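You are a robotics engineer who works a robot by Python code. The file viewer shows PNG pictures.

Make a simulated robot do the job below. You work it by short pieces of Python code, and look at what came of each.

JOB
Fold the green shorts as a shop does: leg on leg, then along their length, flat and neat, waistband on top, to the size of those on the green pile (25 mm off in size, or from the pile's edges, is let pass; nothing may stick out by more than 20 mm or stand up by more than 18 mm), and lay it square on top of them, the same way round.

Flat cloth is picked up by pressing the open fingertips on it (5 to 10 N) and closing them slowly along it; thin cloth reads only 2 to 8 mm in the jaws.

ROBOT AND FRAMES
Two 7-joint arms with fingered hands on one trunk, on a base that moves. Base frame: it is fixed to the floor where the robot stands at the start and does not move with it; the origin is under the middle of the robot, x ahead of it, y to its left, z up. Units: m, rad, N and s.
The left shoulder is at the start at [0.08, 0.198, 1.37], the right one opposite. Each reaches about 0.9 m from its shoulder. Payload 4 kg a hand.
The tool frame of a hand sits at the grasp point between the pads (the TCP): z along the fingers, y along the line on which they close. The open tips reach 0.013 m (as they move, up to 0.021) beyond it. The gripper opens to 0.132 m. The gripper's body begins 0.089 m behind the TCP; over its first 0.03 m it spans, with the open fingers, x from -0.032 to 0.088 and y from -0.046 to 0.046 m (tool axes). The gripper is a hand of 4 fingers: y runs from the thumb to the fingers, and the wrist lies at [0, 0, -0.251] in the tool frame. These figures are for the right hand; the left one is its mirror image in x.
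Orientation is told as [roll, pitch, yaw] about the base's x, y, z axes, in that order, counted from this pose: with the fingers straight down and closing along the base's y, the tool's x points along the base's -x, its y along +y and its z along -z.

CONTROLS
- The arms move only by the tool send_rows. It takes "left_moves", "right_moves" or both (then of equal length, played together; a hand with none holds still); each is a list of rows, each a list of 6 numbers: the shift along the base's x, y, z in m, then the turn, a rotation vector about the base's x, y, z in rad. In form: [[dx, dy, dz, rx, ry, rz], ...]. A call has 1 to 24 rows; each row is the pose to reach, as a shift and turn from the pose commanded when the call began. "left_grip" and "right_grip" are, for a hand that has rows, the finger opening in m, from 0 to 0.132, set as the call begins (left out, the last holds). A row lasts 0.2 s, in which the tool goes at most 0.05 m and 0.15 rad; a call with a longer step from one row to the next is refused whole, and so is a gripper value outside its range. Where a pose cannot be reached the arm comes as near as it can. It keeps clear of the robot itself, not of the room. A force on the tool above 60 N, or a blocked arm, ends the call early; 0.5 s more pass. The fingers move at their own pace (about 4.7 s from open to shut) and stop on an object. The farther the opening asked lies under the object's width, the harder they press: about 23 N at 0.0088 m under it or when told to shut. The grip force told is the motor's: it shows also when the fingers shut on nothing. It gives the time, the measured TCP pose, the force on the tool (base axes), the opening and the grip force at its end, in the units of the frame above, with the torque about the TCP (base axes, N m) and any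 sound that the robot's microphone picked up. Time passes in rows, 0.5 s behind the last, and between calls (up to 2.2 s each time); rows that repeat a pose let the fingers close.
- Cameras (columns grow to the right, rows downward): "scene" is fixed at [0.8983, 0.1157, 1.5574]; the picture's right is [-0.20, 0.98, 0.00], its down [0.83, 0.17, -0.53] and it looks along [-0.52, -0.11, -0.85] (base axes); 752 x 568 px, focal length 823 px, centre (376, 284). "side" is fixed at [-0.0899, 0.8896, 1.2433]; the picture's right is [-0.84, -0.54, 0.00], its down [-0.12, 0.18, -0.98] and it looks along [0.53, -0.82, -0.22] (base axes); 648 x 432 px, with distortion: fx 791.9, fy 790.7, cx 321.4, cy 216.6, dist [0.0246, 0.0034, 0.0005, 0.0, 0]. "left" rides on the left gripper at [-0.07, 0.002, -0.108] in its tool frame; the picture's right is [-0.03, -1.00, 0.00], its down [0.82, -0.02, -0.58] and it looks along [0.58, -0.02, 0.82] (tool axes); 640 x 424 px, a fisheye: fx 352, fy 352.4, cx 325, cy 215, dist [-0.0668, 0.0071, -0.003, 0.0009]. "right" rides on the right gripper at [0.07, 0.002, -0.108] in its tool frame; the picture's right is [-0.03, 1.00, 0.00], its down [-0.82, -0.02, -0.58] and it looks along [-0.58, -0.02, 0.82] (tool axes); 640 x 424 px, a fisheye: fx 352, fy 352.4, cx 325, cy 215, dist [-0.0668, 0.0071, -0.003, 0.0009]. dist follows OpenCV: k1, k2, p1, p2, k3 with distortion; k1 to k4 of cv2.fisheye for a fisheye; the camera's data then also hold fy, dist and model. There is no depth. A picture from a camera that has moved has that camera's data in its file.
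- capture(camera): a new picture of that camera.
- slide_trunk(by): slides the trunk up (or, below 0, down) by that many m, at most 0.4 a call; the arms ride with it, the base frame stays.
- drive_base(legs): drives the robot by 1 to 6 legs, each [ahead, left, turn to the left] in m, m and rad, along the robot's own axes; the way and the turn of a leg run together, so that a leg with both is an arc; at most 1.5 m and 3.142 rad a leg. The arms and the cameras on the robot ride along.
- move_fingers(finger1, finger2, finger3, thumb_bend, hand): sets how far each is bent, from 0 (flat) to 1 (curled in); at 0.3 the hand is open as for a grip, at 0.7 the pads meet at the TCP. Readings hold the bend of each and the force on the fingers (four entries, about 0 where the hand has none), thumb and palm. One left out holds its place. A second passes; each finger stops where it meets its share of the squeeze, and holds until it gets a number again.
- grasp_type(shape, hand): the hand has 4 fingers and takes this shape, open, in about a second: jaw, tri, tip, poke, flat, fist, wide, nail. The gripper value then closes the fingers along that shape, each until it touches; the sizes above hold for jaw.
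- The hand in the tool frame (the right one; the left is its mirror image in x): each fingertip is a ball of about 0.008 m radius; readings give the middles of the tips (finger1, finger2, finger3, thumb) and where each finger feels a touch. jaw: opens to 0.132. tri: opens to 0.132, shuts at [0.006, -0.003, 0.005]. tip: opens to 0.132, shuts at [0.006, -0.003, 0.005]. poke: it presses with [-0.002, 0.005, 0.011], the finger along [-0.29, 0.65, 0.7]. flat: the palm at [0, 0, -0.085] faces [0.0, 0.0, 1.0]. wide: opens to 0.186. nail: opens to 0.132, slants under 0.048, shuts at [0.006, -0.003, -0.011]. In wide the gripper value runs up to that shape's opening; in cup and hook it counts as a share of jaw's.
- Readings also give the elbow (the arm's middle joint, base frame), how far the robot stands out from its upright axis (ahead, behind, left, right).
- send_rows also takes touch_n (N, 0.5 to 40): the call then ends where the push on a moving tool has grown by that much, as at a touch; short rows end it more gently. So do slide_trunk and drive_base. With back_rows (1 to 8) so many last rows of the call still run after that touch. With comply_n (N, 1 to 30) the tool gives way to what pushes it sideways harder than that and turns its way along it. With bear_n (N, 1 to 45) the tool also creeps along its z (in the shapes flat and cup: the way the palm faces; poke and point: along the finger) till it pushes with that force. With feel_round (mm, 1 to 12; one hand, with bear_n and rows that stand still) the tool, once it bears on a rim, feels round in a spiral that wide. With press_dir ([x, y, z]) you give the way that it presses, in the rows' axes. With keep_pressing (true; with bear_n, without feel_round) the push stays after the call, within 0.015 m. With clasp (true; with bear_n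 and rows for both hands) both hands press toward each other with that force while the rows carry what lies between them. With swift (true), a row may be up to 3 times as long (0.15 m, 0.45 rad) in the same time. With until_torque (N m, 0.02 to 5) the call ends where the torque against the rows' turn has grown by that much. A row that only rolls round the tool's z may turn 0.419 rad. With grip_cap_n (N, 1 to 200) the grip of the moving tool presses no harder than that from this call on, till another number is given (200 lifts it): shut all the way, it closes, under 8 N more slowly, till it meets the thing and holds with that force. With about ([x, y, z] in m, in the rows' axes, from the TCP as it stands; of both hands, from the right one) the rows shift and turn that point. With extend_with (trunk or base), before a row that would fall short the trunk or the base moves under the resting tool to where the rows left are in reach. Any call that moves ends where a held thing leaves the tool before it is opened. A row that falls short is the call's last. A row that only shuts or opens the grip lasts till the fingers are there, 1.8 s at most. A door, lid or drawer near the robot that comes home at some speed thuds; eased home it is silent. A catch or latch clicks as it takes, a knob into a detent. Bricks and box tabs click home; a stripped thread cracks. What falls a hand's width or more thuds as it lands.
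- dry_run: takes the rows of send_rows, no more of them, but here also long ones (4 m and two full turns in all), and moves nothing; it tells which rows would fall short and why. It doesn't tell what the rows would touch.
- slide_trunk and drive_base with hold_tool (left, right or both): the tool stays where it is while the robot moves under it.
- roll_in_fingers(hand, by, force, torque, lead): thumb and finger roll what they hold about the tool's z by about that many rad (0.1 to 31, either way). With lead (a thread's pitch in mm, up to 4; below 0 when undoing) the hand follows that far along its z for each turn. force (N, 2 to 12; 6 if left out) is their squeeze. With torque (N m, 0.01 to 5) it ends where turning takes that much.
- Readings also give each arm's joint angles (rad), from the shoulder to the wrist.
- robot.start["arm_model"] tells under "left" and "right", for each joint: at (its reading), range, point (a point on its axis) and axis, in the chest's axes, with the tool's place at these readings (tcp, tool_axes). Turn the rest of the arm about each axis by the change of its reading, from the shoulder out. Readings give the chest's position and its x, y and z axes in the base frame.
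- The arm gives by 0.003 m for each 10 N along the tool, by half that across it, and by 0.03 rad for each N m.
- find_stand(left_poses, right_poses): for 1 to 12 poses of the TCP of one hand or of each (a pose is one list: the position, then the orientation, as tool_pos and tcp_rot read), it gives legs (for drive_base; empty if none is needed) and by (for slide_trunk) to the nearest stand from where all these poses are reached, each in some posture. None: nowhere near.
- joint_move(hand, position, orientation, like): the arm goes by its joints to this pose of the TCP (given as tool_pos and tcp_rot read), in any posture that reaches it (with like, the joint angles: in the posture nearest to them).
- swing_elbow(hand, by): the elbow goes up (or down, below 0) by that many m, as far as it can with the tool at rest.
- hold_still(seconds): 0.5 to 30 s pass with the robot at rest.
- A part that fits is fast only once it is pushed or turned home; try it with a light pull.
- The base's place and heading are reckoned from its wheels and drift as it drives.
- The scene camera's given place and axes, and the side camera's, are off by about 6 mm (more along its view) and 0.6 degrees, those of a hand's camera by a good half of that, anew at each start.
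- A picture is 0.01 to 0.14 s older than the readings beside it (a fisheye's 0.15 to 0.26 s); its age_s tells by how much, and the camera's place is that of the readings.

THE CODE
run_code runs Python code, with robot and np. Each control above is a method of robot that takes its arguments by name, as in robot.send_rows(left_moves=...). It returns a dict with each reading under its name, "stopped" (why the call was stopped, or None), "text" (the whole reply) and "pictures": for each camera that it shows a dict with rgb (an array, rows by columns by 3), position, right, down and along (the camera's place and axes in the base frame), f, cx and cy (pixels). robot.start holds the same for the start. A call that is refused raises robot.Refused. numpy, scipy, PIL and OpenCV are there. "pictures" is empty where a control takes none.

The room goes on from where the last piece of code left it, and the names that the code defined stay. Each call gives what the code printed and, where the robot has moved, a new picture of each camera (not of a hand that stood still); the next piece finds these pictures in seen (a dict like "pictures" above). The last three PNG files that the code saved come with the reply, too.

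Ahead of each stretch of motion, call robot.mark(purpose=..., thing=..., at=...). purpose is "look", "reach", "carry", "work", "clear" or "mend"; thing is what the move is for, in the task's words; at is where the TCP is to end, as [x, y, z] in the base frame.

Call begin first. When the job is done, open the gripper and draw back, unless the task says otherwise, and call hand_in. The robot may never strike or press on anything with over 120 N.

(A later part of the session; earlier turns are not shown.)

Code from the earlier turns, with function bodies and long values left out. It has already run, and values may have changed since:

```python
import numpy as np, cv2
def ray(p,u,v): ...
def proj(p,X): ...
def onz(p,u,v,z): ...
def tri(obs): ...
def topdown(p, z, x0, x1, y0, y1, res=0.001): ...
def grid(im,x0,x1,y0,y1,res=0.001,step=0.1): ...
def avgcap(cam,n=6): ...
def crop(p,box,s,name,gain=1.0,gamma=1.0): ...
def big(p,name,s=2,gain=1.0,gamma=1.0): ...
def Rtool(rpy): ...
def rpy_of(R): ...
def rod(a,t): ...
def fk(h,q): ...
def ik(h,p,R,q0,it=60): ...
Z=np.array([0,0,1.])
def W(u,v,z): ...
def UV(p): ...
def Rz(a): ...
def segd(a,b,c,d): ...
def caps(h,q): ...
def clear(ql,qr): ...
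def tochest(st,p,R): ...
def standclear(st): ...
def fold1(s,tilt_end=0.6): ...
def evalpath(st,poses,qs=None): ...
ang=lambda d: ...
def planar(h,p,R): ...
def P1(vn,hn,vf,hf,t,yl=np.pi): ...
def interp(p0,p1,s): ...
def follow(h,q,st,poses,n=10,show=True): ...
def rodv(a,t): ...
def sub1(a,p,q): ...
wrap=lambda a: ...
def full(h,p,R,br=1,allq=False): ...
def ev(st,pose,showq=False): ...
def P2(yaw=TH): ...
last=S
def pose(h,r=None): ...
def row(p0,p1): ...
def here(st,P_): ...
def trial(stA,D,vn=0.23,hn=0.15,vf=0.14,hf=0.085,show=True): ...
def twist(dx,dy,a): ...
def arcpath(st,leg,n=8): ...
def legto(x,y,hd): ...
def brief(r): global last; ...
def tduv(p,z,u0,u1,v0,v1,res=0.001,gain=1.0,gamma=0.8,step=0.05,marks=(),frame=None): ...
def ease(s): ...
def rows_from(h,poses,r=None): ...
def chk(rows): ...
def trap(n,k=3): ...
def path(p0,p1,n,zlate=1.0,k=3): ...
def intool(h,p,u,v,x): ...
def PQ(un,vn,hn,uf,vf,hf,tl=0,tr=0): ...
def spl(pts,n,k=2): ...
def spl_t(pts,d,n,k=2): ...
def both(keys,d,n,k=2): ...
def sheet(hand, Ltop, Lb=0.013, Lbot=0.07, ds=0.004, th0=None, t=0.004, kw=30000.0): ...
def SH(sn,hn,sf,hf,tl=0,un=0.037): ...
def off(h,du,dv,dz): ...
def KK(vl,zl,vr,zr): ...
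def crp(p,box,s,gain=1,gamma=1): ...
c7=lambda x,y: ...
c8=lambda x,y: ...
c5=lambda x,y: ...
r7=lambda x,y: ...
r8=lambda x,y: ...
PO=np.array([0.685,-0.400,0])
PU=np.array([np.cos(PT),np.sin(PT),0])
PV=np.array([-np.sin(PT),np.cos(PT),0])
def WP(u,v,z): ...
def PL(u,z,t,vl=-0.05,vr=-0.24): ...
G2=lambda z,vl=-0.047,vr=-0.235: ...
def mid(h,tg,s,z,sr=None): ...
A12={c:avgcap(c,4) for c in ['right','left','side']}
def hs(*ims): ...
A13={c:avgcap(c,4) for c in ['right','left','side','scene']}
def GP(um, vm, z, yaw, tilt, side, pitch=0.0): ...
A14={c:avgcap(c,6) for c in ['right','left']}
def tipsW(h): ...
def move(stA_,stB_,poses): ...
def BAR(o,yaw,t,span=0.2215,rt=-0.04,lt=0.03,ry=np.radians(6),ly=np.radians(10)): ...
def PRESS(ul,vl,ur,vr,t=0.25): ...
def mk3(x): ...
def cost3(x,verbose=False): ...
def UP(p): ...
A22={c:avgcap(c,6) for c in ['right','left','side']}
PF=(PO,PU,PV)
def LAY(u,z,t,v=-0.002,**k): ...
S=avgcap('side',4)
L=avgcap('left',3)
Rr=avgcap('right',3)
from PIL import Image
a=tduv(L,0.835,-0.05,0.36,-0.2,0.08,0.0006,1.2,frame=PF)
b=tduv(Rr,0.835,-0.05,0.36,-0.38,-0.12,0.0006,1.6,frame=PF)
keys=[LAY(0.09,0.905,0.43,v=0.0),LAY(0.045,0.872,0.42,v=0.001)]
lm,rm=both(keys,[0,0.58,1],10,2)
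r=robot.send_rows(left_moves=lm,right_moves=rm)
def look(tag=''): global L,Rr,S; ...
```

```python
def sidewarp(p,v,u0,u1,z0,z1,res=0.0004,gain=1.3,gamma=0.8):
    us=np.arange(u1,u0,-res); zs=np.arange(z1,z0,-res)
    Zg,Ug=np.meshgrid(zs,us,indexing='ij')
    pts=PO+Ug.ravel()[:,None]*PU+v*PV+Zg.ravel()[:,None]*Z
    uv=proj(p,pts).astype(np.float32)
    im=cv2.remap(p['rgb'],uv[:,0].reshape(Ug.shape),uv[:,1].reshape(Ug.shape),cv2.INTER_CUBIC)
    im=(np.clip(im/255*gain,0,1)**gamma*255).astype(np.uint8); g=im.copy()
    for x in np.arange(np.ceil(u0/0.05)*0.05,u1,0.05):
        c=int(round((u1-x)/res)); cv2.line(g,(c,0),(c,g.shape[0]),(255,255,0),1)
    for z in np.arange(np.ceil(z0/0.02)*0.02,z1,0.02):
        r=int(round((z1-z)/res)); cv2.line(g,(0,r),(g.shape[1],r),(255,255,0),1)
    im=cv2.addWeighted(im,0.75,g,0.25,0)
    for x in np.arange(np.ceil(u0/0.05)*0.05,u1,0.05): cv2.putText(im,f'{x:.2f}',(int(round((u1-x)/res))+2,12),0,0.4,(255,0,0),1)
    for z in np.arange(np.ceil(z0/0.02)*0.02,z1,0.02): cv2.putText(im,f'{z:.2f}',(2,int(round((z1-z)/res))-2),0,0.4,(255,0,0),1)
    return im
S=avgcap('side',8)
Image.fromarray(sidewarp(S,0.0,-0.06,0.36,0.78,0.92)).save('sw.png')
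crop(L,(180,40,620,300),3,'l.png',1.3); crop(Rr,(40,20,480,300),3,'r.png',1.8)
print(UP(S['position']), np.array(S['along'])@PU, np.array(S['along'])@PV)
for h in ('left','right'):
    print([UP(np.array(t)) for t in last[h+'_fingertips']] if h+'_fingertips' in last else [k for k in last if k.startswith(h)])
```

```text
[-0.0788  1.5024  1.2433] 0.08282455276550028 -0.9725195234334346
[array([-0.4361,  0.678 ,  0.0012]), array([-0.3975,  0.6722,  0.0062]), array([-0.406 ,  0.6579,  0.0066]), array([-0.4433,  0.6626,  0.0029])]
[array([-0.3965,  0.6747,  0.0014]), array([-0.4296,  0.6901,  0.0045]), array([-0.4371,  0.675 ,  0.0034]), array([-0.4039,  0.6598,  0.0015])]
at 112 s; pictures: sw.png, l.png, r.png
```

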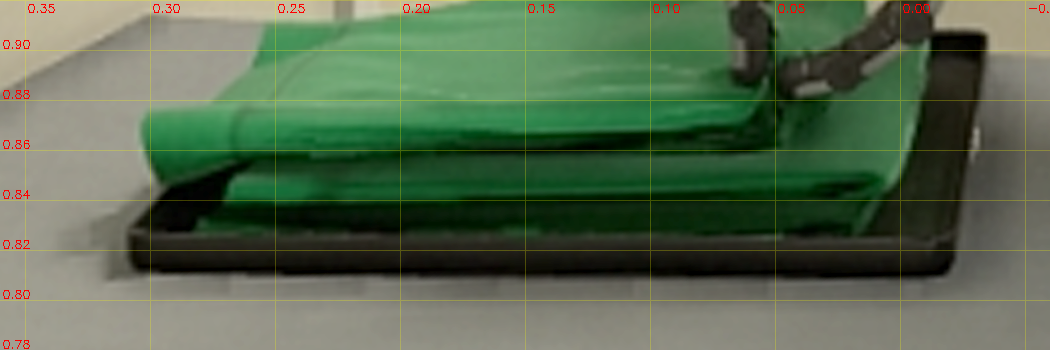

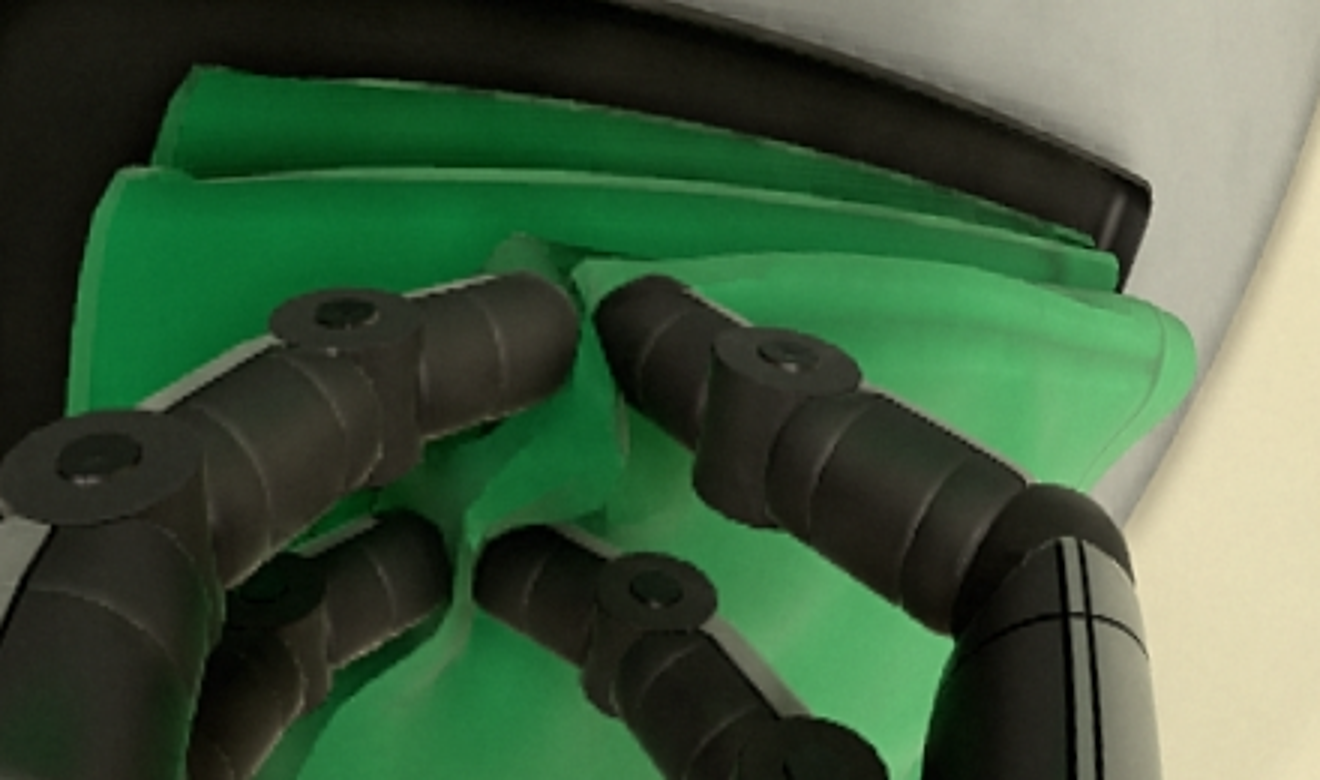

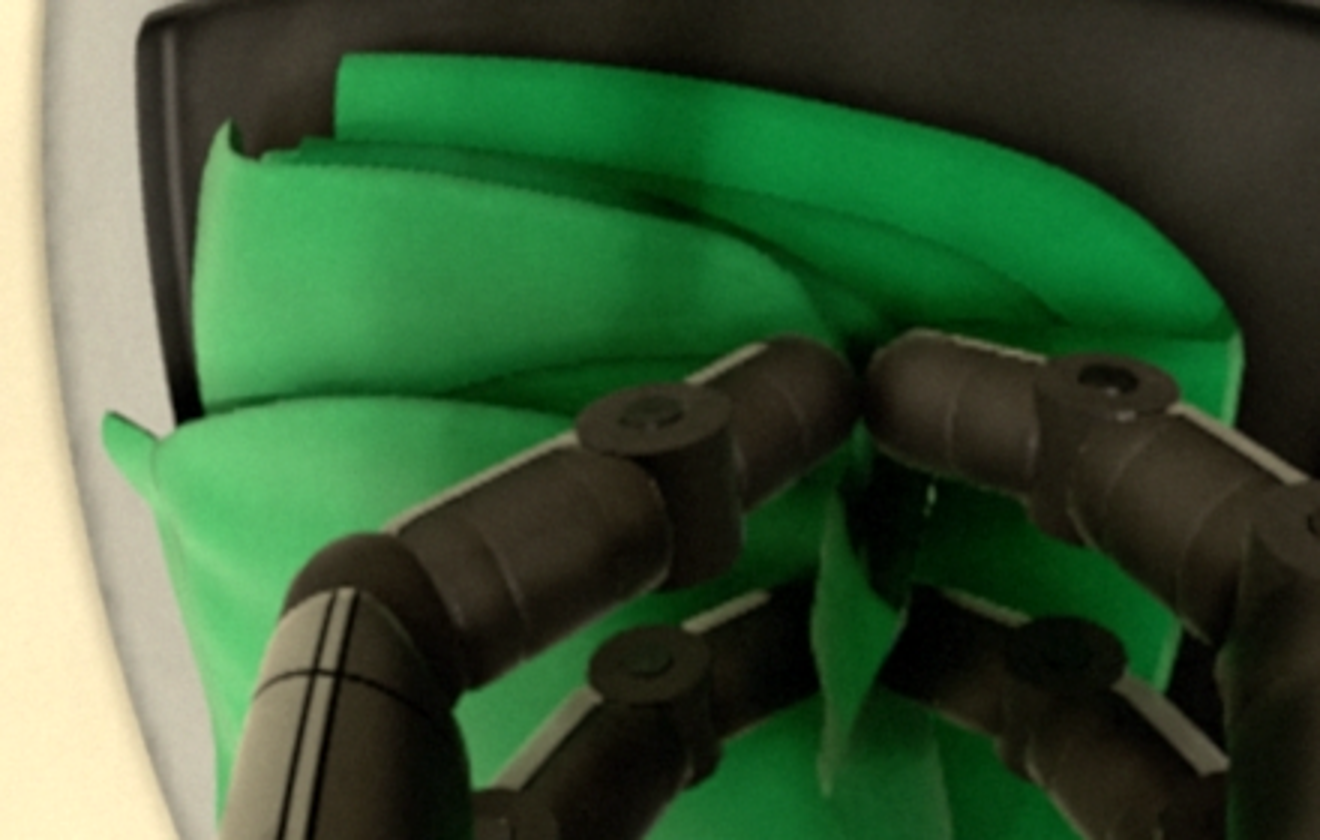

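```python
keys=[LAY(0.028,0.863,0.42,v=0.001),LAY(0.010,0.856,0.42,v=0.001)]
lm,rm=both(keys,[0,0.5,1],6,2)
d=robot.dry_run(left_moves=lm,right_moves=rm); print(d['text'][:60])
robot.mark(purpose='carry',thing='folded green shorts onto the green pile',at=list(map(float,keys[-1][0][0])))
r=robot.send_rows(left_moves=lm,right_moves=rm); brief(r)
def look():
    global S,L,Rr
    S=avgcap('side',8); L=avgcap('left',3); Rr=avgcap('right',3)
    Image.fromarray(sidewarp(S,0.0,-0.06,0.36,0.78,0.94)).save('sw.png')
    a=tduv(L,0.84,-0.05,0.36,-0.2,0.08,0.0006,1.2,frame=PF)
    b=tduv(Rr,0.835,-0.05,0.36,-0.38,-0.12,0.0006,1.6,frame=PF)
    Image.fromarray(np.hstack([a,b])).save('td.png')
    for h in ('left','right'): print(h,UP(pose(h)[0]))
look()
```

```text
steps (np.float64(0.0096), np.float64(0.002)) (np.float64(0.0097), np.float64(0.002))
every row is in reach
left fingertips at the last pose, as n
t 114.1 stopped None base [0.2878, -0.6081, 0.437] chest z 1.388
  left pos [0.7049, -0.4207, 0.8557] uv [ 0.1468 -0.4147  0.8557] rot [-0.414, 0.052, 2.232] F [2.2, -1.5, -0.5] w 0.014 gf 23.1 ff [0.0, 0.1, 0.0, 0.0, 0.1, 0.0] q [-0.663, -0.278, 0.595, 1.395, 2.339, 1.693, 0.382]
  right pos [0.8079, -0.6154, 0.8566] uv [ 0.1977 -0.6289  0.8566] rot [-0.424, 0.079, 2.135] F [5.2, 3.6, 3.5] w 0.0096 gf 23.1 ff [0.1, 0.0, 0.0, 0.1, 0.0, 0.0] q [0.084, -0.565, 0.74, 1.51, 2.726, 1.487, -0.654]
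left [ 0.0079 -0.0276  0.8557]
right [ 0.0074 -0.2479  0.8566]
at 114 s; pictures: scene, right, left, side, sw.png, td.png
```

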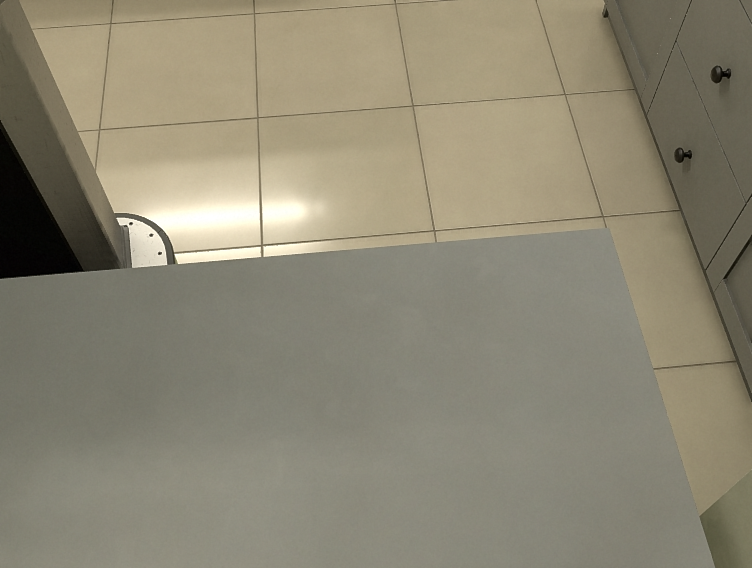

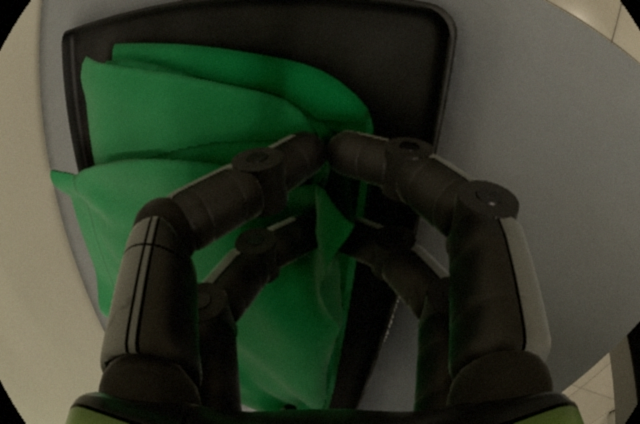

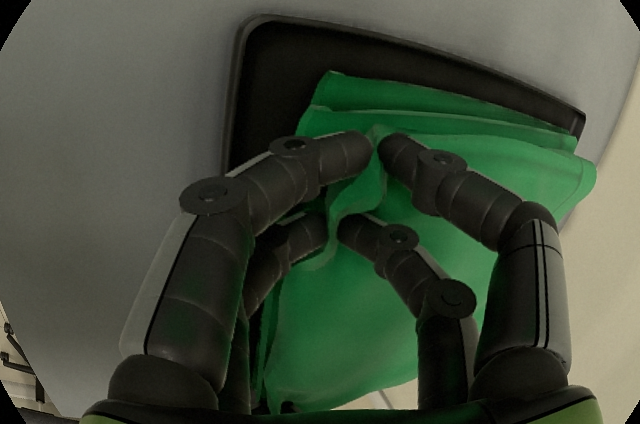

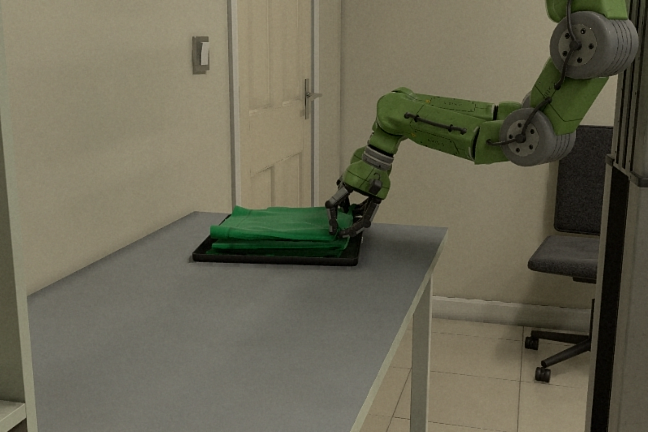

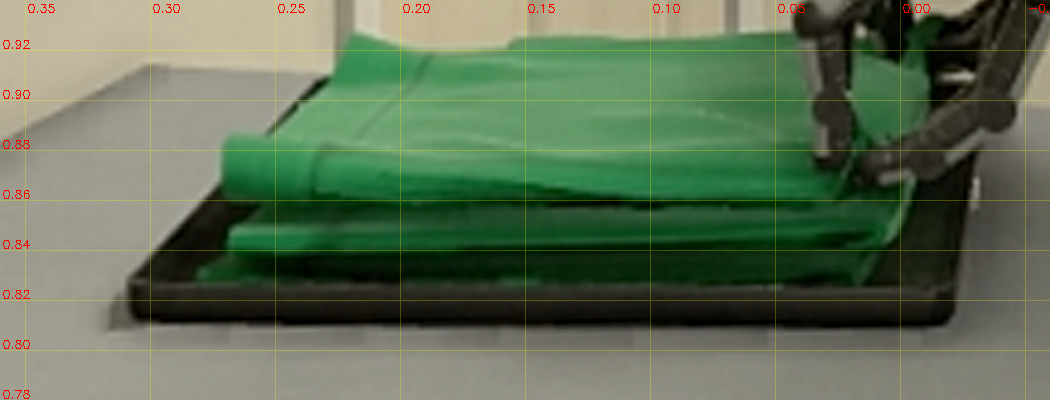

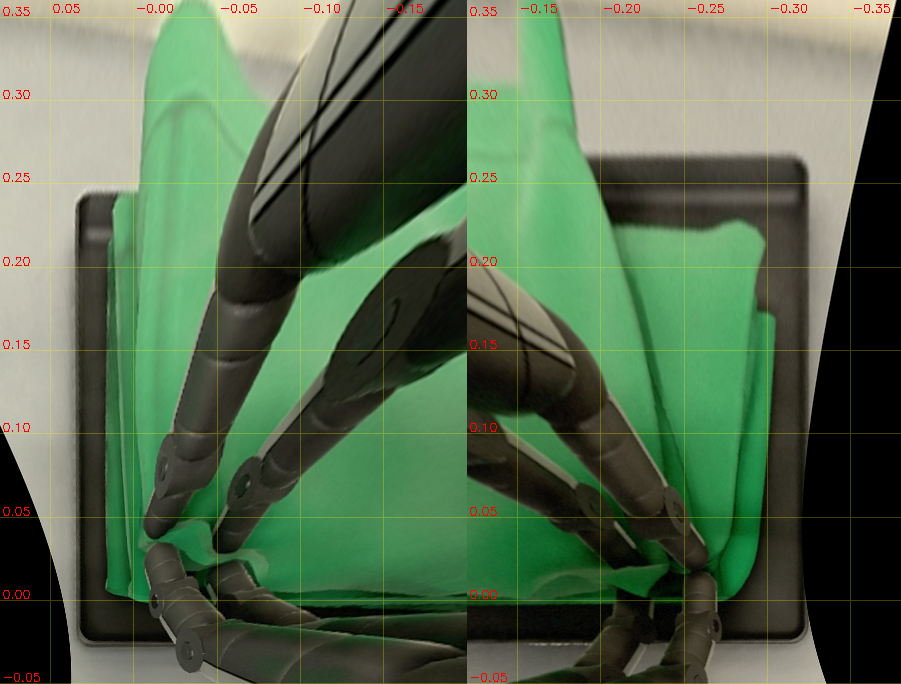

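```python
keys=[LAY(0.004,0.859,0.41,v=0.001),LAY(-0.012,0.872,0.38,v=0.001),LAY(-0.016,0.90,0.33,v=0.001),LAY(0.02,0.95,0.25,v=0.001)]
lm,rm=both(keys,[0,0.3,0.52,0.72,1],13,2)
d=robot.dry_run(left_moves=lm,right_moves=rm); print(d['text'][:300])
print(np.array(lm)[:,:3]@np.array([PU,PV,Z]).T)
```

```text
steps (np.float64(0.0208), np.float64(0.026)) (np.float64(0.0208), np.float64(0.026))
every row is in reach
left fingertips at the last pose, as now bent (base frame): [[0.705, -0.399, 0.947], [0.718, -0.434, 0.94], [0.73, -0.424, 0.943], [0.718, -0.388, 0.949]]
right fingertips at the last pose, as now bent (base frame): [[0.819, -0.632, 0.944], [0.8, -0.602, 0.94], [0.814, -0.592, 
[[-0.0001  0.      0.    ]
 [-0.0009  0.0001  0.0002]
 [-0.0033  0.0003  0.0006]
 [-0.0065  0.0006  0.0014]
 [-0.0116  0.0007  0.0036]
 [-0.0197  0.0007  0.0095]
 [-0.0244  0.0006  0.0173]
 [-0.0267  0.0006  0.0296]
 [-0.0276  0.0006  0.0441]
 [-0.0223  0.0006  0.0592]
 [-0.0095  0.0006  0.0756]
 [ 0.0019  0.0006  0.0873]
 [ 0.0083  0.0006  0.0933]]
at 114 s; pictures: scene, side
```

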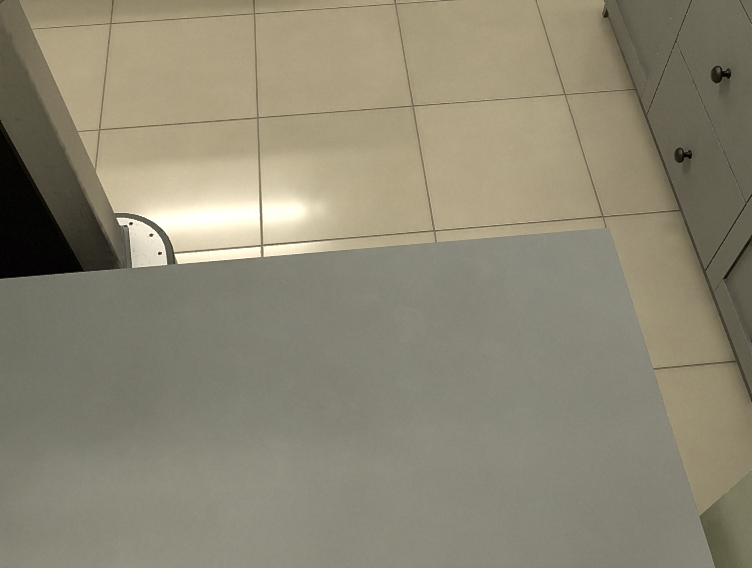

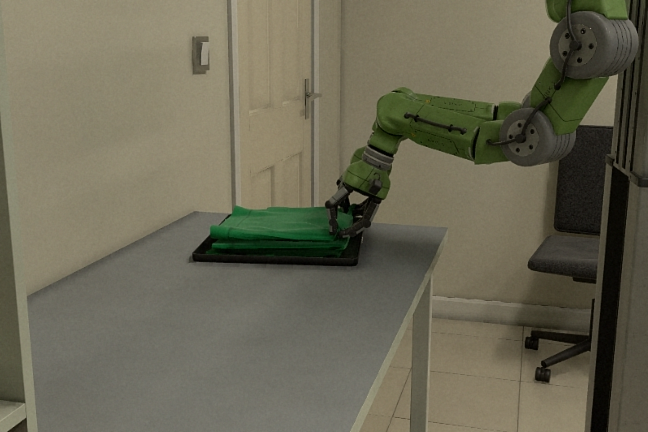

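```python
robot.mark(purpose='clear',thing='folded green shorts on the green pile',at=list(map(float,keys[-1][0][0])))
r=robot.send_rows(left_moves=lm,right_moves=rm,left_grip=0.052,right_grip=0.052); brief(r)
look()
```

```text
t 118.8 stopped None base [0.2877, -0.6082, 0.437] chest z 1.3879
  left pos [0.7109, -0.4166, 0.948] uv [ 0.1536 -0.4122  0.948 ] rot [-0.241, 0.005, 2.234] F [0.8, 0.6, -3.1] w 0.052 gf 0.1 ff [0.0, 0.1, 0.1, 0.0, 0.0, 0.1] q [-0.585, -0.227, 0.871, 1.312, 2.175, 2.227, -0.037]
  right pos [0.8156, -0.6127, 0.9473] uv [ 0.2059 -0.6283  0.9473] rot [-0.246, 0.07, 2.155] F [0.0, -1.3, -2.9] w 0.0522 gf 0.0 ff [0.1, 0.0, 0.0, 0.0, 0.1, 0.0] q [0.063, -0.508, 1.031, 1.419, 2.421, 2.079, -0.925]
left [ 0.0151 -0.0268  0.948 ]
right [ 0.0155 -0.2491  0.9473]
at 119 s; pictures: scene, right, left, side, sw.png, td.png
```

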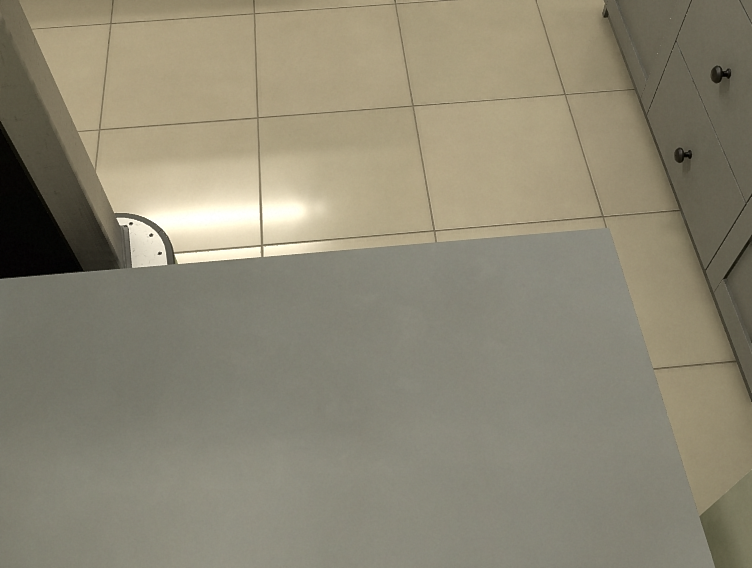

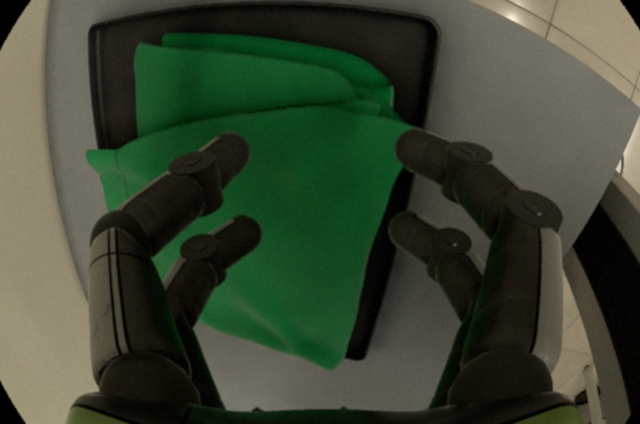

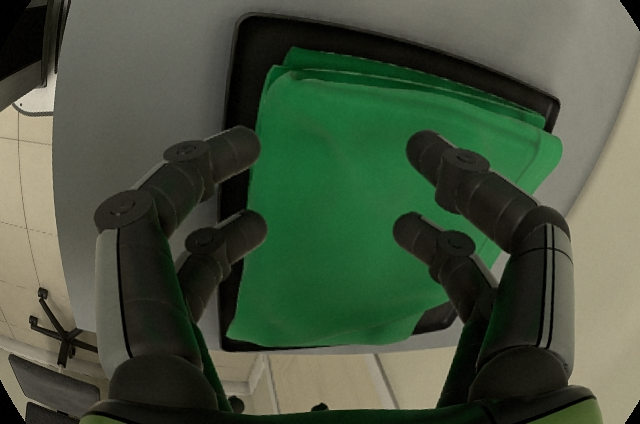

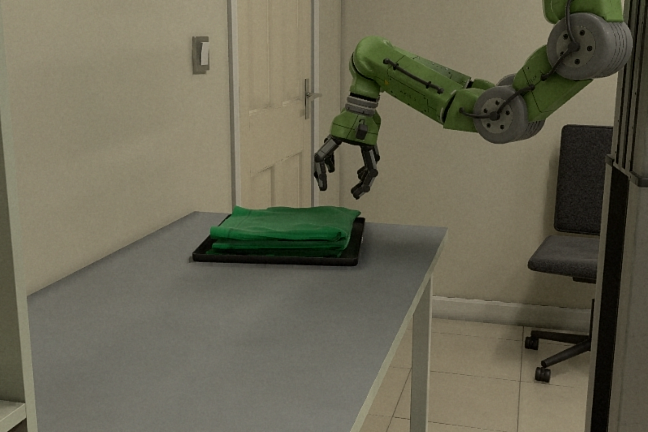

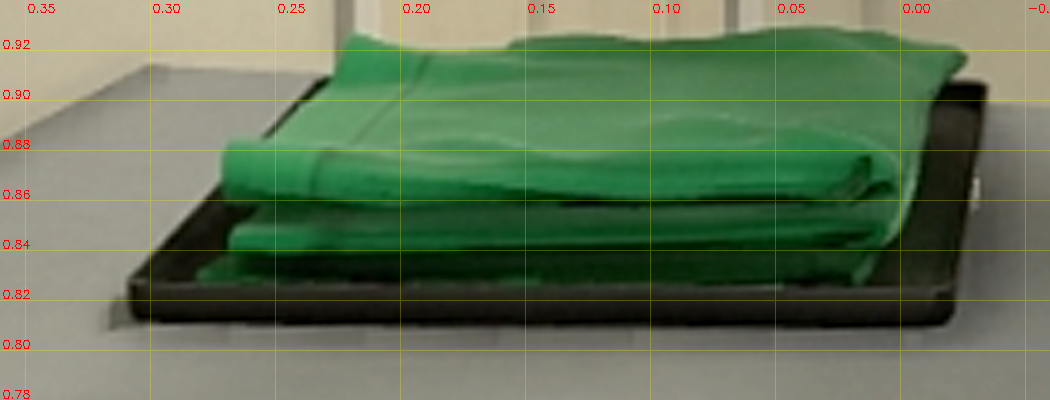

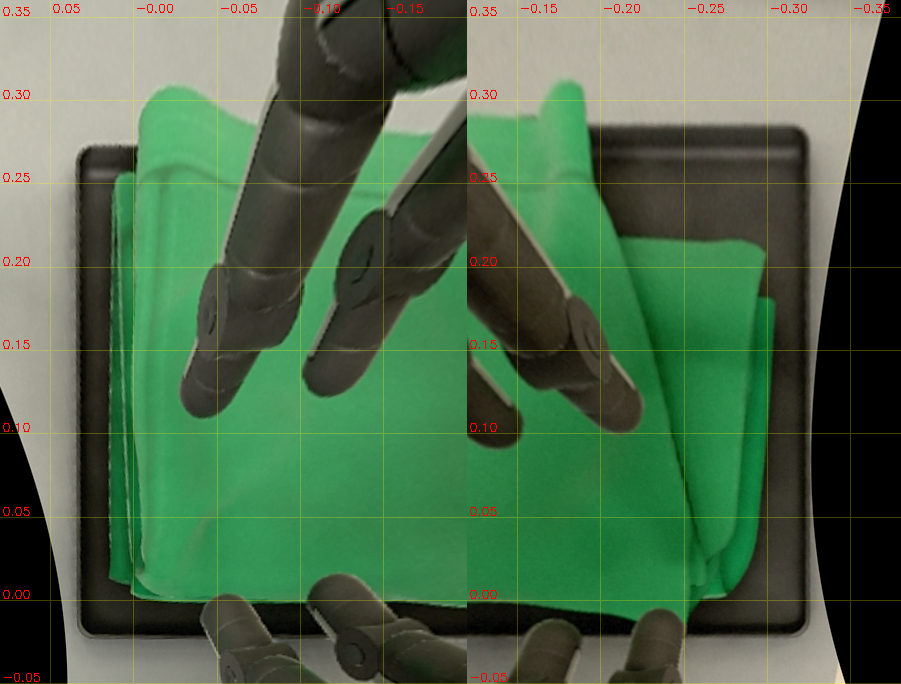

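```python
S=avgcap('side',16); L=avgcap('left',8); Rr=avgcap('right',8)
A25=dict(S=S,L=L,R=Rr)
crop(S,(190,195,370,270),7,'s.png',1.4,0.9)
crop(L,(200,20,590,370),3,'l.png',1.3); crop(Rr,(70,10,450,380),3,'r.png',2.0)
for p in (L,Rr): print(UP(p['position']))
```

```text
[-0.0238  0.0375  1.0524]
[-0.0061 -0.3149  1.0565]
at 119 s; pictures: s.png, l.png, r.png
```

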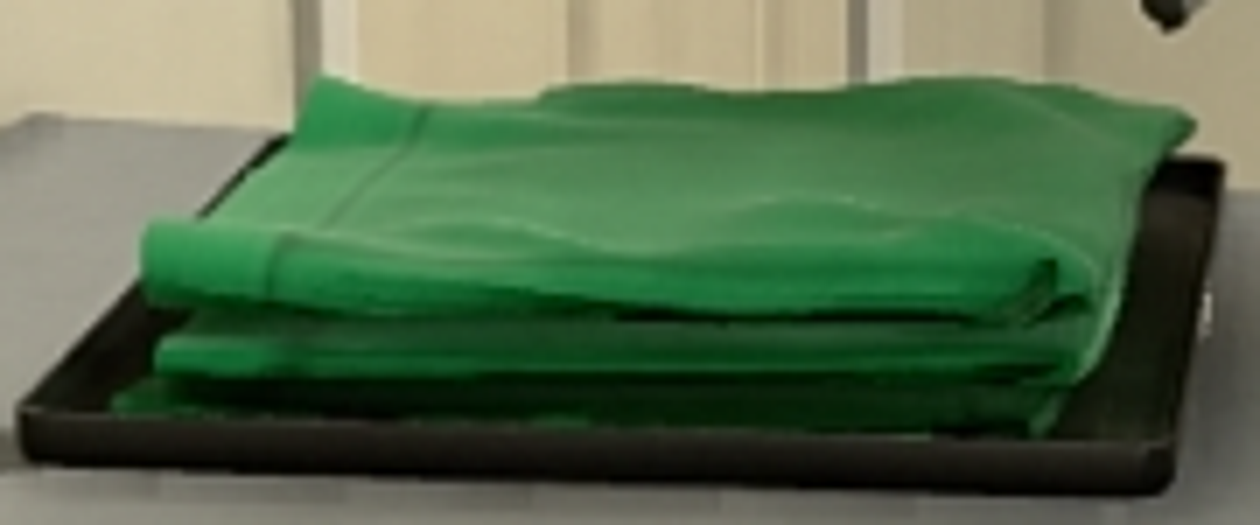

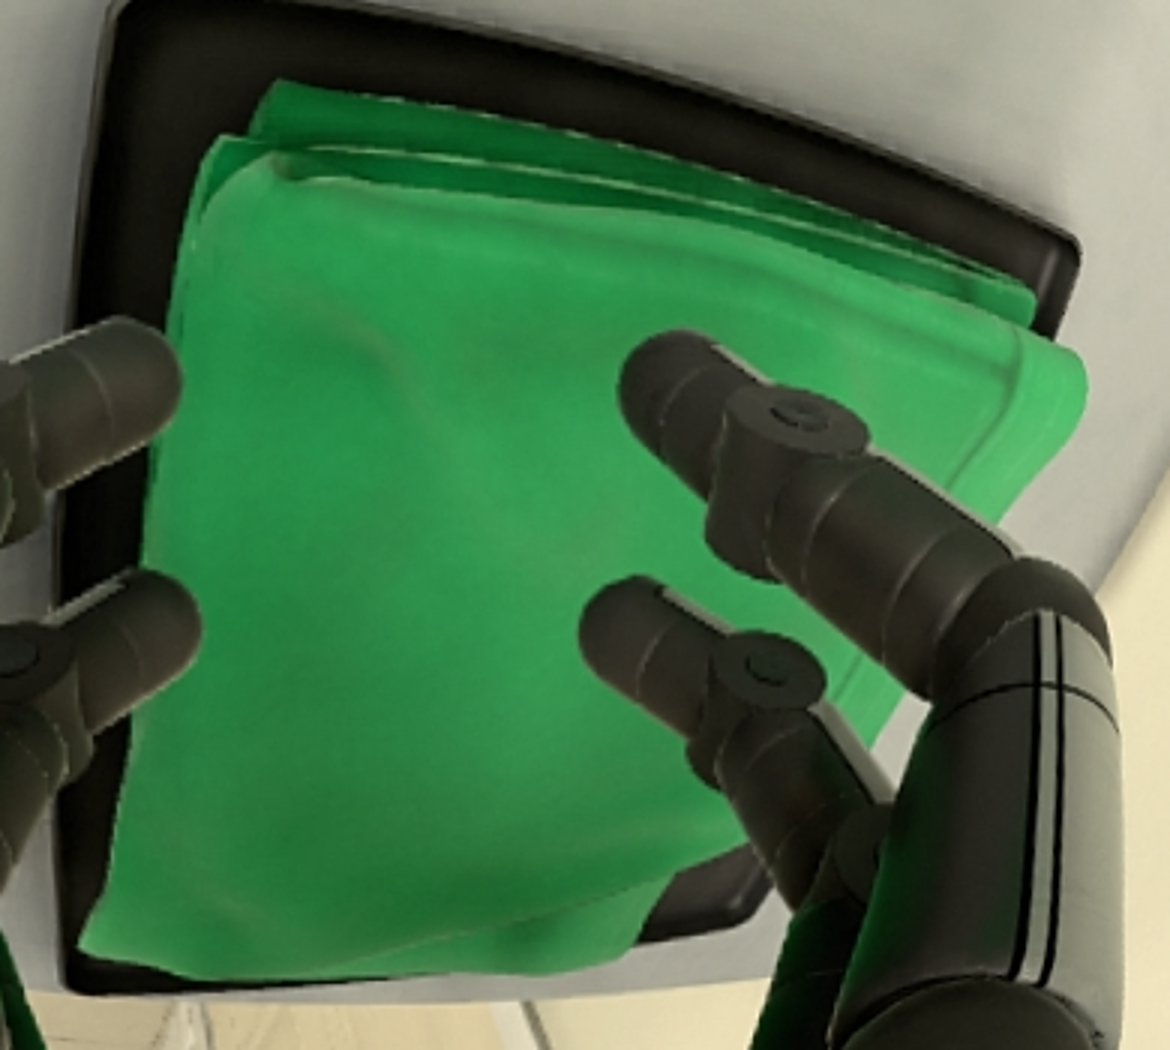

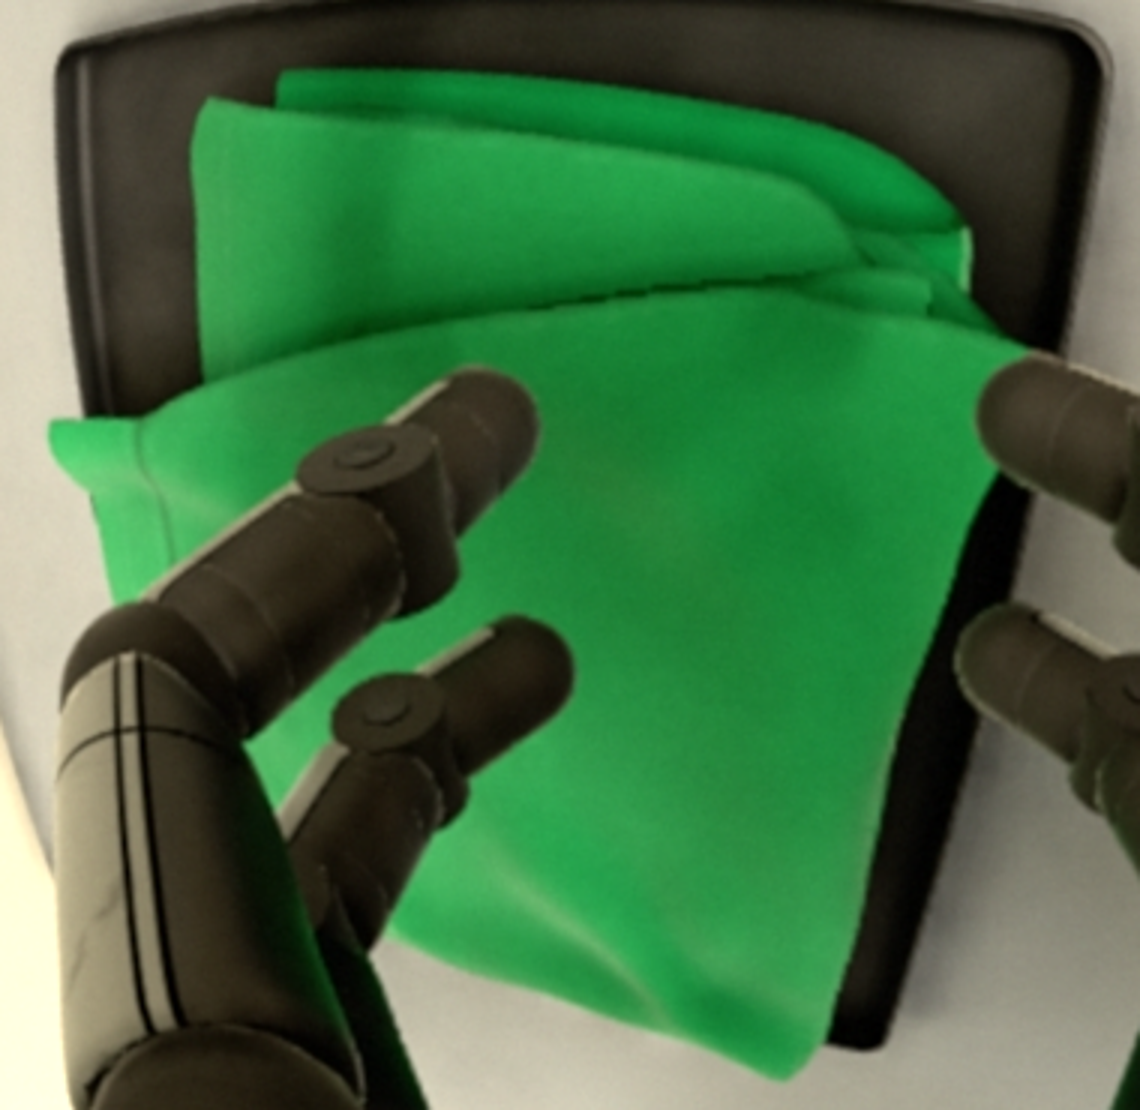

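```python
s_=lambda x,y:(S,190+x/7-0.5,195+y/7-0.5)
l_=lambda x,y:(L,200+x/3-0.5,20+y/3-0.5)
r_=lambda x,y:(Rr,70+x/3-0.5,10+y/3-0.5)
def T(name,*obs):
    o=tri(list(obs)); 
    p=o[0] if isinstance(o,tuple) else o
    print(name,UP(p),o[1] if isinstance(o,tuple) else '')
T('waist corner',s_(322,72),r_(50,422))
T('near right corner',s_(1196,125),l_(78,945))
T('roll top',s_(150,220),l_(1085,375))
T('pile top waist left',s_(157,345),l_(1033,300))
T('pile top near left',s_(1090,352),l_(220,135))
T('pile low near left',s_(1032,425),l_(280,80))
T('tray far left',s_(20,410),l_(1078,245))
T('tray near right',s_(1225,160),r_(1105,50))
T('hem corner',l_(628,952),r_(210,98))
T('hem corner',s_(545,92),r_(210,98))
T('seam at right edge',s_(422,105),r_(140,418))
T('bump left',s_(810,195),l_(375,345))
T('my near left',s_(1052,258),l_(290,180))
T('bump right',s_(965,77),l_(275,975))
```

```text
waist corner [ 0.2567 -0.2109  0.8786] [0.0059, 0.0059]
near right corner [-0.018  -0.214   0.8705] [0.0013, 0.0013]
roll top [ 0.2646 -0.0047  0.8746] [0.0097, 0.0097]
pile top waist left [0.2614 0.0077 0.8433] [0.0077, 0.0077]
pile top near left [0.0022 0.0037 0.8523] [0.0001, 0.0001]
pile low near left [0.0164 0.0141 0.8334] [0.0012, 0.0012]
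tray far left [0.2953 0.0315 0.8295] [0.0081, 0.0081]
tray near right [-0.0226 -0.3202  0.8354] [0.0028, 0.0028]
hem corner [ 0.2128 -0.2986  0.8331] [0.0025, 0.0025]
hem corner [ 0.1976 -0.3003  0.8546] [0.0064, 0.0064]
seam at right edge [ 0.2236 -0.2109  0.8682] [0.0066, 0.0066]
bump left [ 0.0594 -0.0288  0.8808] [0.0257, 0.0257]
my near left [0.0126 0.0015 0.8785] [0.0005, 0.0005]
bump right [ 0.0482 -0.222   0.8806] [0.007, 0.007]
at 119 s; pictures: none, as the robot has not moved
```

```python
import cv2
def tips(h):
    p,R=pose(h); return np.array([p+R@np.array(t) for t in last[h+'_fingertips']])
box=(295,150,395,215); sc=10
im=np.array(Image.fromarray(S['rgb']).crop(box).resize(((box[2]-box[0])*sc,(box[3]-box[1])*sc),Image.BICUBIC))
im=(np.clip(im/255*1.5,0,1)**0.7*255).astype(np.uint8)
for h,c in (('left',(255,0,0)),('right',(0,0,255))):
    t=tips(h); uv=proj(S,t); print(h,[UP(x) for x in t],uv)
    for (u,v),x in zip(uv,t):
        rad=0.008/np.linalg.norm(x-np.array(S['position']))*791*sc
        cv2.circle(im,(int((u+0.5-box[0])*sc),int((v+0.5-box[1])*sc)),int(rad),c,1)
Image.fromarray(im).save('c.png')
print({k:v for k,v in S.items() if k!='rgb'})
```

```text
left [array([-0.019 , -0.0147,  0.9348]), array([-0.0128, -0.0503,  0.9349]), array([ 0.0522, -0.0383,  0.9514]), array([ 0.0451, -0.0027,  0.9512])] [[356.8303 201.7747]
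 [354.4658 198.1641]
 [321.5172 190.6205]
 [323.6023 194.2026]]
right [array([-0.0142, -0.2707,  0.9359]), array([-0.0181, -0.2349,  0.9331]), array([ 0.0474, -0.2275,  0.9494]), array([ 0.0513, -0.265 ,  0.9503])] [[359.368  178.8939]
 [360.4778 182.9135]
 [330.8947 175.8313]
 [330.4282 172.638 ]]
{'position': array([-0.0899,  0.8896,  1.2433]), 'right': array([-0.8399, -0.5427,  0.    ]), 'down': array([-0.1181,  0.1828, -0.976 ]), 'along': array([ 0.5297, -0.8198, -0.2176]), 'f': 791.9, 'cx': 321.4, 'cy': 216.6, 'fy': 790.7, 'dist': array([0.0246, 0.0034, 0.0005, 0.    , 0.    ]), 'model': 'radial', 'age_s': 0.05}
at 119 s; pictures: c.png
```

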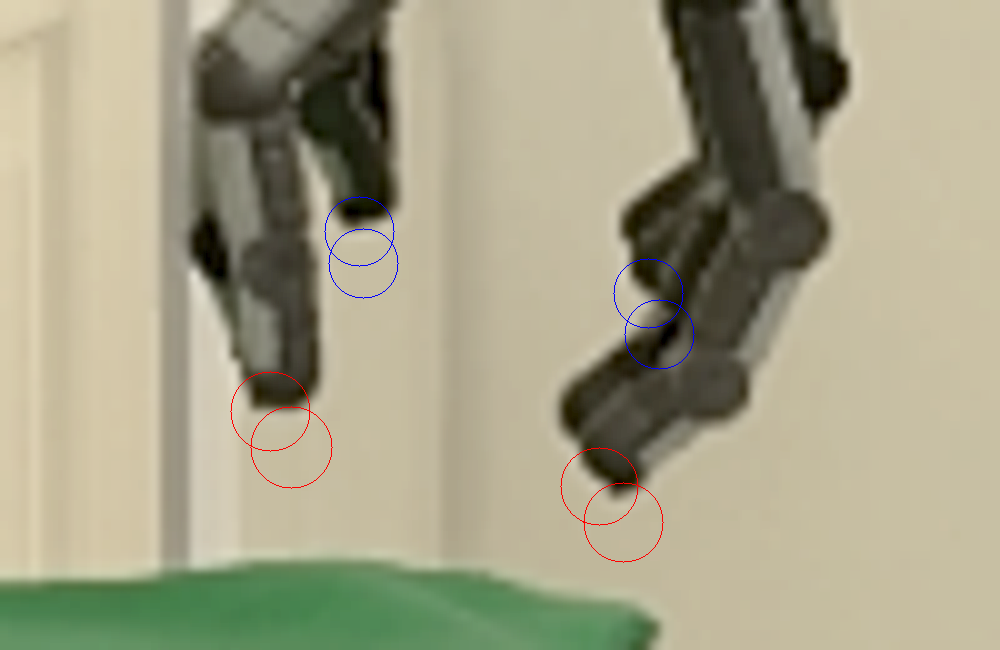

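```python
def fixS(p):
    q=dict(p); q['cy']=216.6-7.7; q['cx']=321.4-0.5; return q
S=fixS(S); A25['S']=S
T('waist corner',s_(322,72),r_(50,422))
T('near right corner',s_(1196,125),l_(78,945))
T('roll top',s_(150,220),l_(1085,375))
T('pile top waist left',s_(157,345),l_(1033,300))
T('pile top near left',s_(1090,352),l_(220,135))
T('pile low near left',s_(1032,425),l_(280,80))
T('tray far left',s_(20,410),l_(1078,245))
T('tray near right',s_(1225,160),r_(1105,50))
T('hem corner',s_(545,92),r_(210,98))
T('seam at right edge',s_(422,105),r_(140,418))
T('my near left',s_(1052,258),l_(290,180))
T('bump right',s_(965,77),l_(275,975))
def onv(obs,v):
    o,d=ray(*obs); t=(v-(o-PO)@PV)/(d@PV); return UP(o+t*d)
print('bump left',onv(s_(810,195),-0.05),onv(s_(810,195),-0.07))
print('roll top',onv(s_(160,220),-0.02),'roll at .19',onv(s_(460,220),-0.04),'mid left',onv(s_(650,255),-0.025))
print('bump right',onv(s_(965,77),-0.23),onv(s_(965,77),-0.26))
print('hem top',onv(s_(630,82),-0.29),'waist edge',onv(s_(490,100),-0.215),onv(s_(790,92),-0.24))
print('waistband end mid',onv(s_(250,170),-0.11),onv(s_(293,135),-0.175))
print('near edge',onv(s_(1135,225),-0.12),onv(s_(1150,175),-0.18))
Image.fromarray(np.vstack([sidewarp(S,-0.015,-0.06,0.36,0.79,0.93),sidewarp(S,-0.225,-0.06,0.36,0.79,0.89)])).save('sw.png')
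```

```text
waist corner [ 0.2595 -0.2077  0.8677] [0.0014, 0.0014]
near right corner [-0.0175 -0.2493  0.845 ] [0.0018, 0.0018]
roll top [ 0.2678 -0.0052  0.8645] [0.0029, 0.0029]
pile top waist left [0.2648 0.0073 0.8327] [0.0013, 0.0013]
pile top near left [0.0028 0.001  0.8361] [0.0016, 0.0016]
pile low near left [0.0173 0.0124 0.8176] [0.0007, 0.0007]
tray far left [0.2984 0.0318 0.8193] [0.0016, 0.0016]
tray near right [-0.0239 -0.3206  0.8167] [0.0029, 0.0029]
hem corner [ 0.2013 -0.2994  0.841 ] [0.0003, 0.0003]
seam at right edge [ 0.2267 -0.2072  0.8566] [0.0002, 0.0002]
my near left [ 0.0137 -0.0017  0.8626] [0.0016, 0.0016]
bump right [ 0.0531 -0.2552  0.857 ] [0.0033, 0.0033]
bump left [ 0.0854 -0.05    0.8674] [ 0.0875 -0.07    0.8625]
roll top [ 0.2698 -0.02    0.8634] roll at .19 [ 0.1862 -0.04    0.8602] mid left [ 0.1288 -0.025   0.8548]
bump right [ 0.0542 -0.23    0.8638] [ 0.0565 -0.26    0.8572]
hem top [ 0.171  -0.29    0.8468] waist edge [ 0.2058 -0.215   0.8567] [ 0.1118 -0.24    0.8556]
waistband end mid [ 0.2623 -0.11    0.8572] [ 0.262  -0.175   0.8532]
near edge [-0.0057 -0.12    0.8431] [-0.0075 -0.18    0.8445]
at 119 s; pictures: sw.png
```

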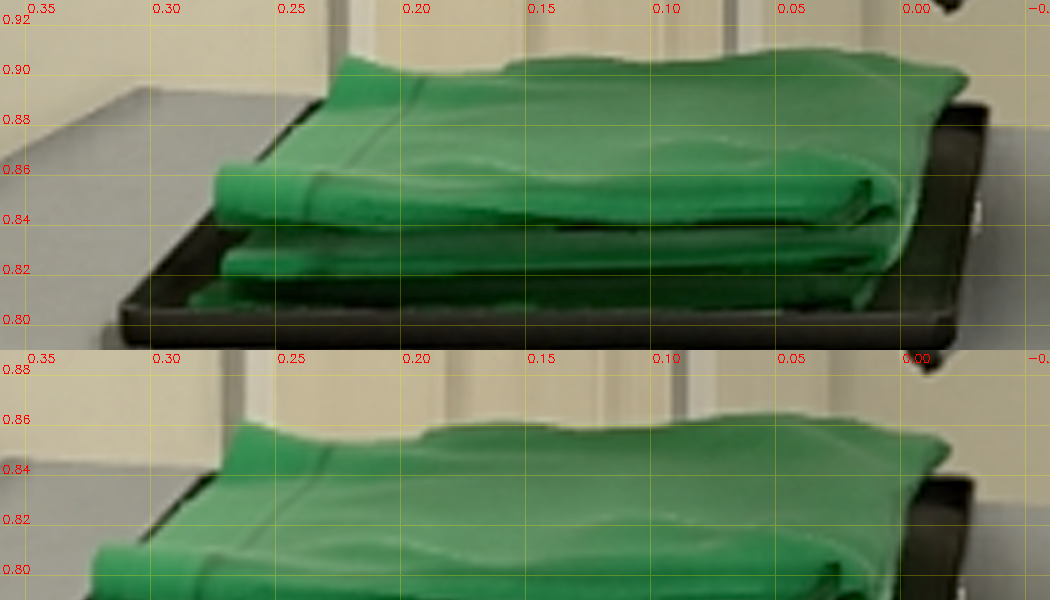

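```python
def ispic(v): return isinstance(v,dict) and 'rgb' in v
for k,v in list(globals().items()):
    if ispic(v): print(k,'pic',UP(v['position']))
    elif isinstance(v,dict) and len(v) and all(ispic(x) for x in v.values()): print(k,{kk:UP(x['position']).round(2).tolist() for kk,x in v.items() if kk not in('scene','side','S')},list(v))
    elif isinstance(v,(list,tuple)) and len(v) and all(ispic(x) for x in v): print(k,[UP(x['position']).round(2).tolist() for x in v])
```

```text
seen {'right': [-0.01, -0.31, 1.06], 'left': [-0.02, 0.04, 1.05]} ['scene', 'right', 'left', 'side']
S pic [-0.0788  1.5024  1.2433]
p pic [-0.0061 -0.3149  1.0565]
P {'right': [-0.21, 0.43, 1.14], 'left': [0.03, 0.59, 1.11]} ['scene', 'right', 'left', 'side']
A {'right': [-0.21, 0.43, 1.14], 'left': [0.03, 0.59, 1.11]} ['side', 'right', 'scene', 'left']
L pic [-0.0238  0.0375  1.0524]
A2 {'right': [0.08, 0.39, 1.14], 'left': [0.07, 0.69, 1.11]} ['right', 'left']
A3p {'right': [0.37, 0.49, 0.97], 'left': [-0.01, 0.7, 0.97]} ['right', 'left']
A4 {'right': [0.36, 0.49, 0.93], 'left': [-0.01, 0.69, 0.92]} ['right', 'left']
A5 {'right': [0.3, 0.2, 1.0], 'left': [-0.08, 0.34, 1.12]} ['right', 'left', 'scene', 'side']
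A6 {'right': [0.3, 0.2, 0.94], 'left': [-0.13, 0.19, 0.94]} ['right', 'left', 'scene', 'side']
A7 {'right': [0.28, 0.12, 0.98], 'left': [-0.14, 0.1, 0.97]} ['right', 'left', 'scene', 'side']
A8 {'right': [0.27, 0.11, 0.93], 'left': [-0.15, 0.08, 0.92]} ['right', 'left']
A9 {'right': [0.08, 0.06, 0.98], 'left': [0.16, 0.38, 0.98]} ['right', 'left', 'side']
A10 {'right': [0.09, 0.07, 0.92], 'left': [0.16, 0.39, 0.92]} ['right', 'left', 'side', 'scene']
A11 {'right': [0.09, 0.07, 0.93], 'left': [0.16, 0.39, 0.93]} ['right', 'left', 'side', 'scene']
A12 {'right': [0.32, 0.14, 0.94], 'left': [0.01, 0.31, 0.94]} ['right', 'left', 'side']
A13 {'right': [0.35, 0.13, 0.93], 'left': [-0.03, 0.32, 0.93]} ['right', 'left', 'side', 'scene']
A14 {'right': [0.09, 0.03, 0.96], 'left': [0.16, 0.42, 0.96]} ['right', 'left']
A15 {'right': [0.09, 0.03, 0.92], 'left': [0.17, 0.42, 0.92]} ['right', 'left']
A16 {'right': [0.1, 0.03, 0.92], 'left': [0.17, 0.42, 0.92]} ['right', 'left', 'side']
A17 {'right': [0.09, 0.03, 0.91]} ['right']
A18 {'right': [0.09, 0.03, 0.91]} ['right', 'side']
A19 {'right': [0.09, 0.03, 0.91]} ['right']
A20 {'right': [0.09, 0.03, 0.96], 'left': [0.17, 0.42, 0.98]} ['right', 'left', 'side']
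Rr pic [-0.0061 -0.3149  1.0565]
A21 {'right': [0.2, 0.03, 1.21], 'left': [0.16, 0.38, 1.2]} ['right', 'left', 'side', 'scene']
A22 {'right': [-0.06, -0.33, 1.21], 'left': [0.1, -0.01, 1.2]} ['right', 'left', 'side']
A23 {'right': [0.25, -0.32, 1.21], 'left': [0.24, 0.04, 1.2]} ['right', 'left', 'side']
A24 {'right': [0.1, -0.32, 1.05], 'left': [0.08, 0.04, 1.04]} ['right', 'left', 'side']
A25 {'L': [-0.02, 0.04, 1.05], 'R': [-0.01, -0.31, 1.06]} ['S', 'L', 'R']
at 119 s; pictures: none, as the robot has not moved
```

```python
a=tduv(A22['right'],0.834,-0.05,0.33,-0.34,0.05,0.0007,1.8,frame=PF)
b=tduv(A22['left'],0.834,-0.05,0.33,-0.34,0.05,0.0007,1.3,frame=PF)
c=tduv(Rr,0.85,-0.05,0.33,-0.34,0.05,0.0007,1.8,frame=PF)
d=tduv(L,0.85,-0.05,0.33,-0.34,0.05,0.0007,1.3,frame=PF)
Image.fromarray(np.vstack([np.hstack([b,a]),np.hstack([d,c])])).save('td.png')
a=tduv(A14['right'],0.805,-0.1,0.55,-0.4,0.1,0.0008,1.8)
Image.fromarray(np.hstack([A12['right']['rgb'],A13['right']['rgb']])).save('o.png')
crop(fixS(A22['side']),(190,195,370,270),7,'s.png',1.4,0.9)
```

```text
at 119 s; pictures: td.png, o.png, s.png
```

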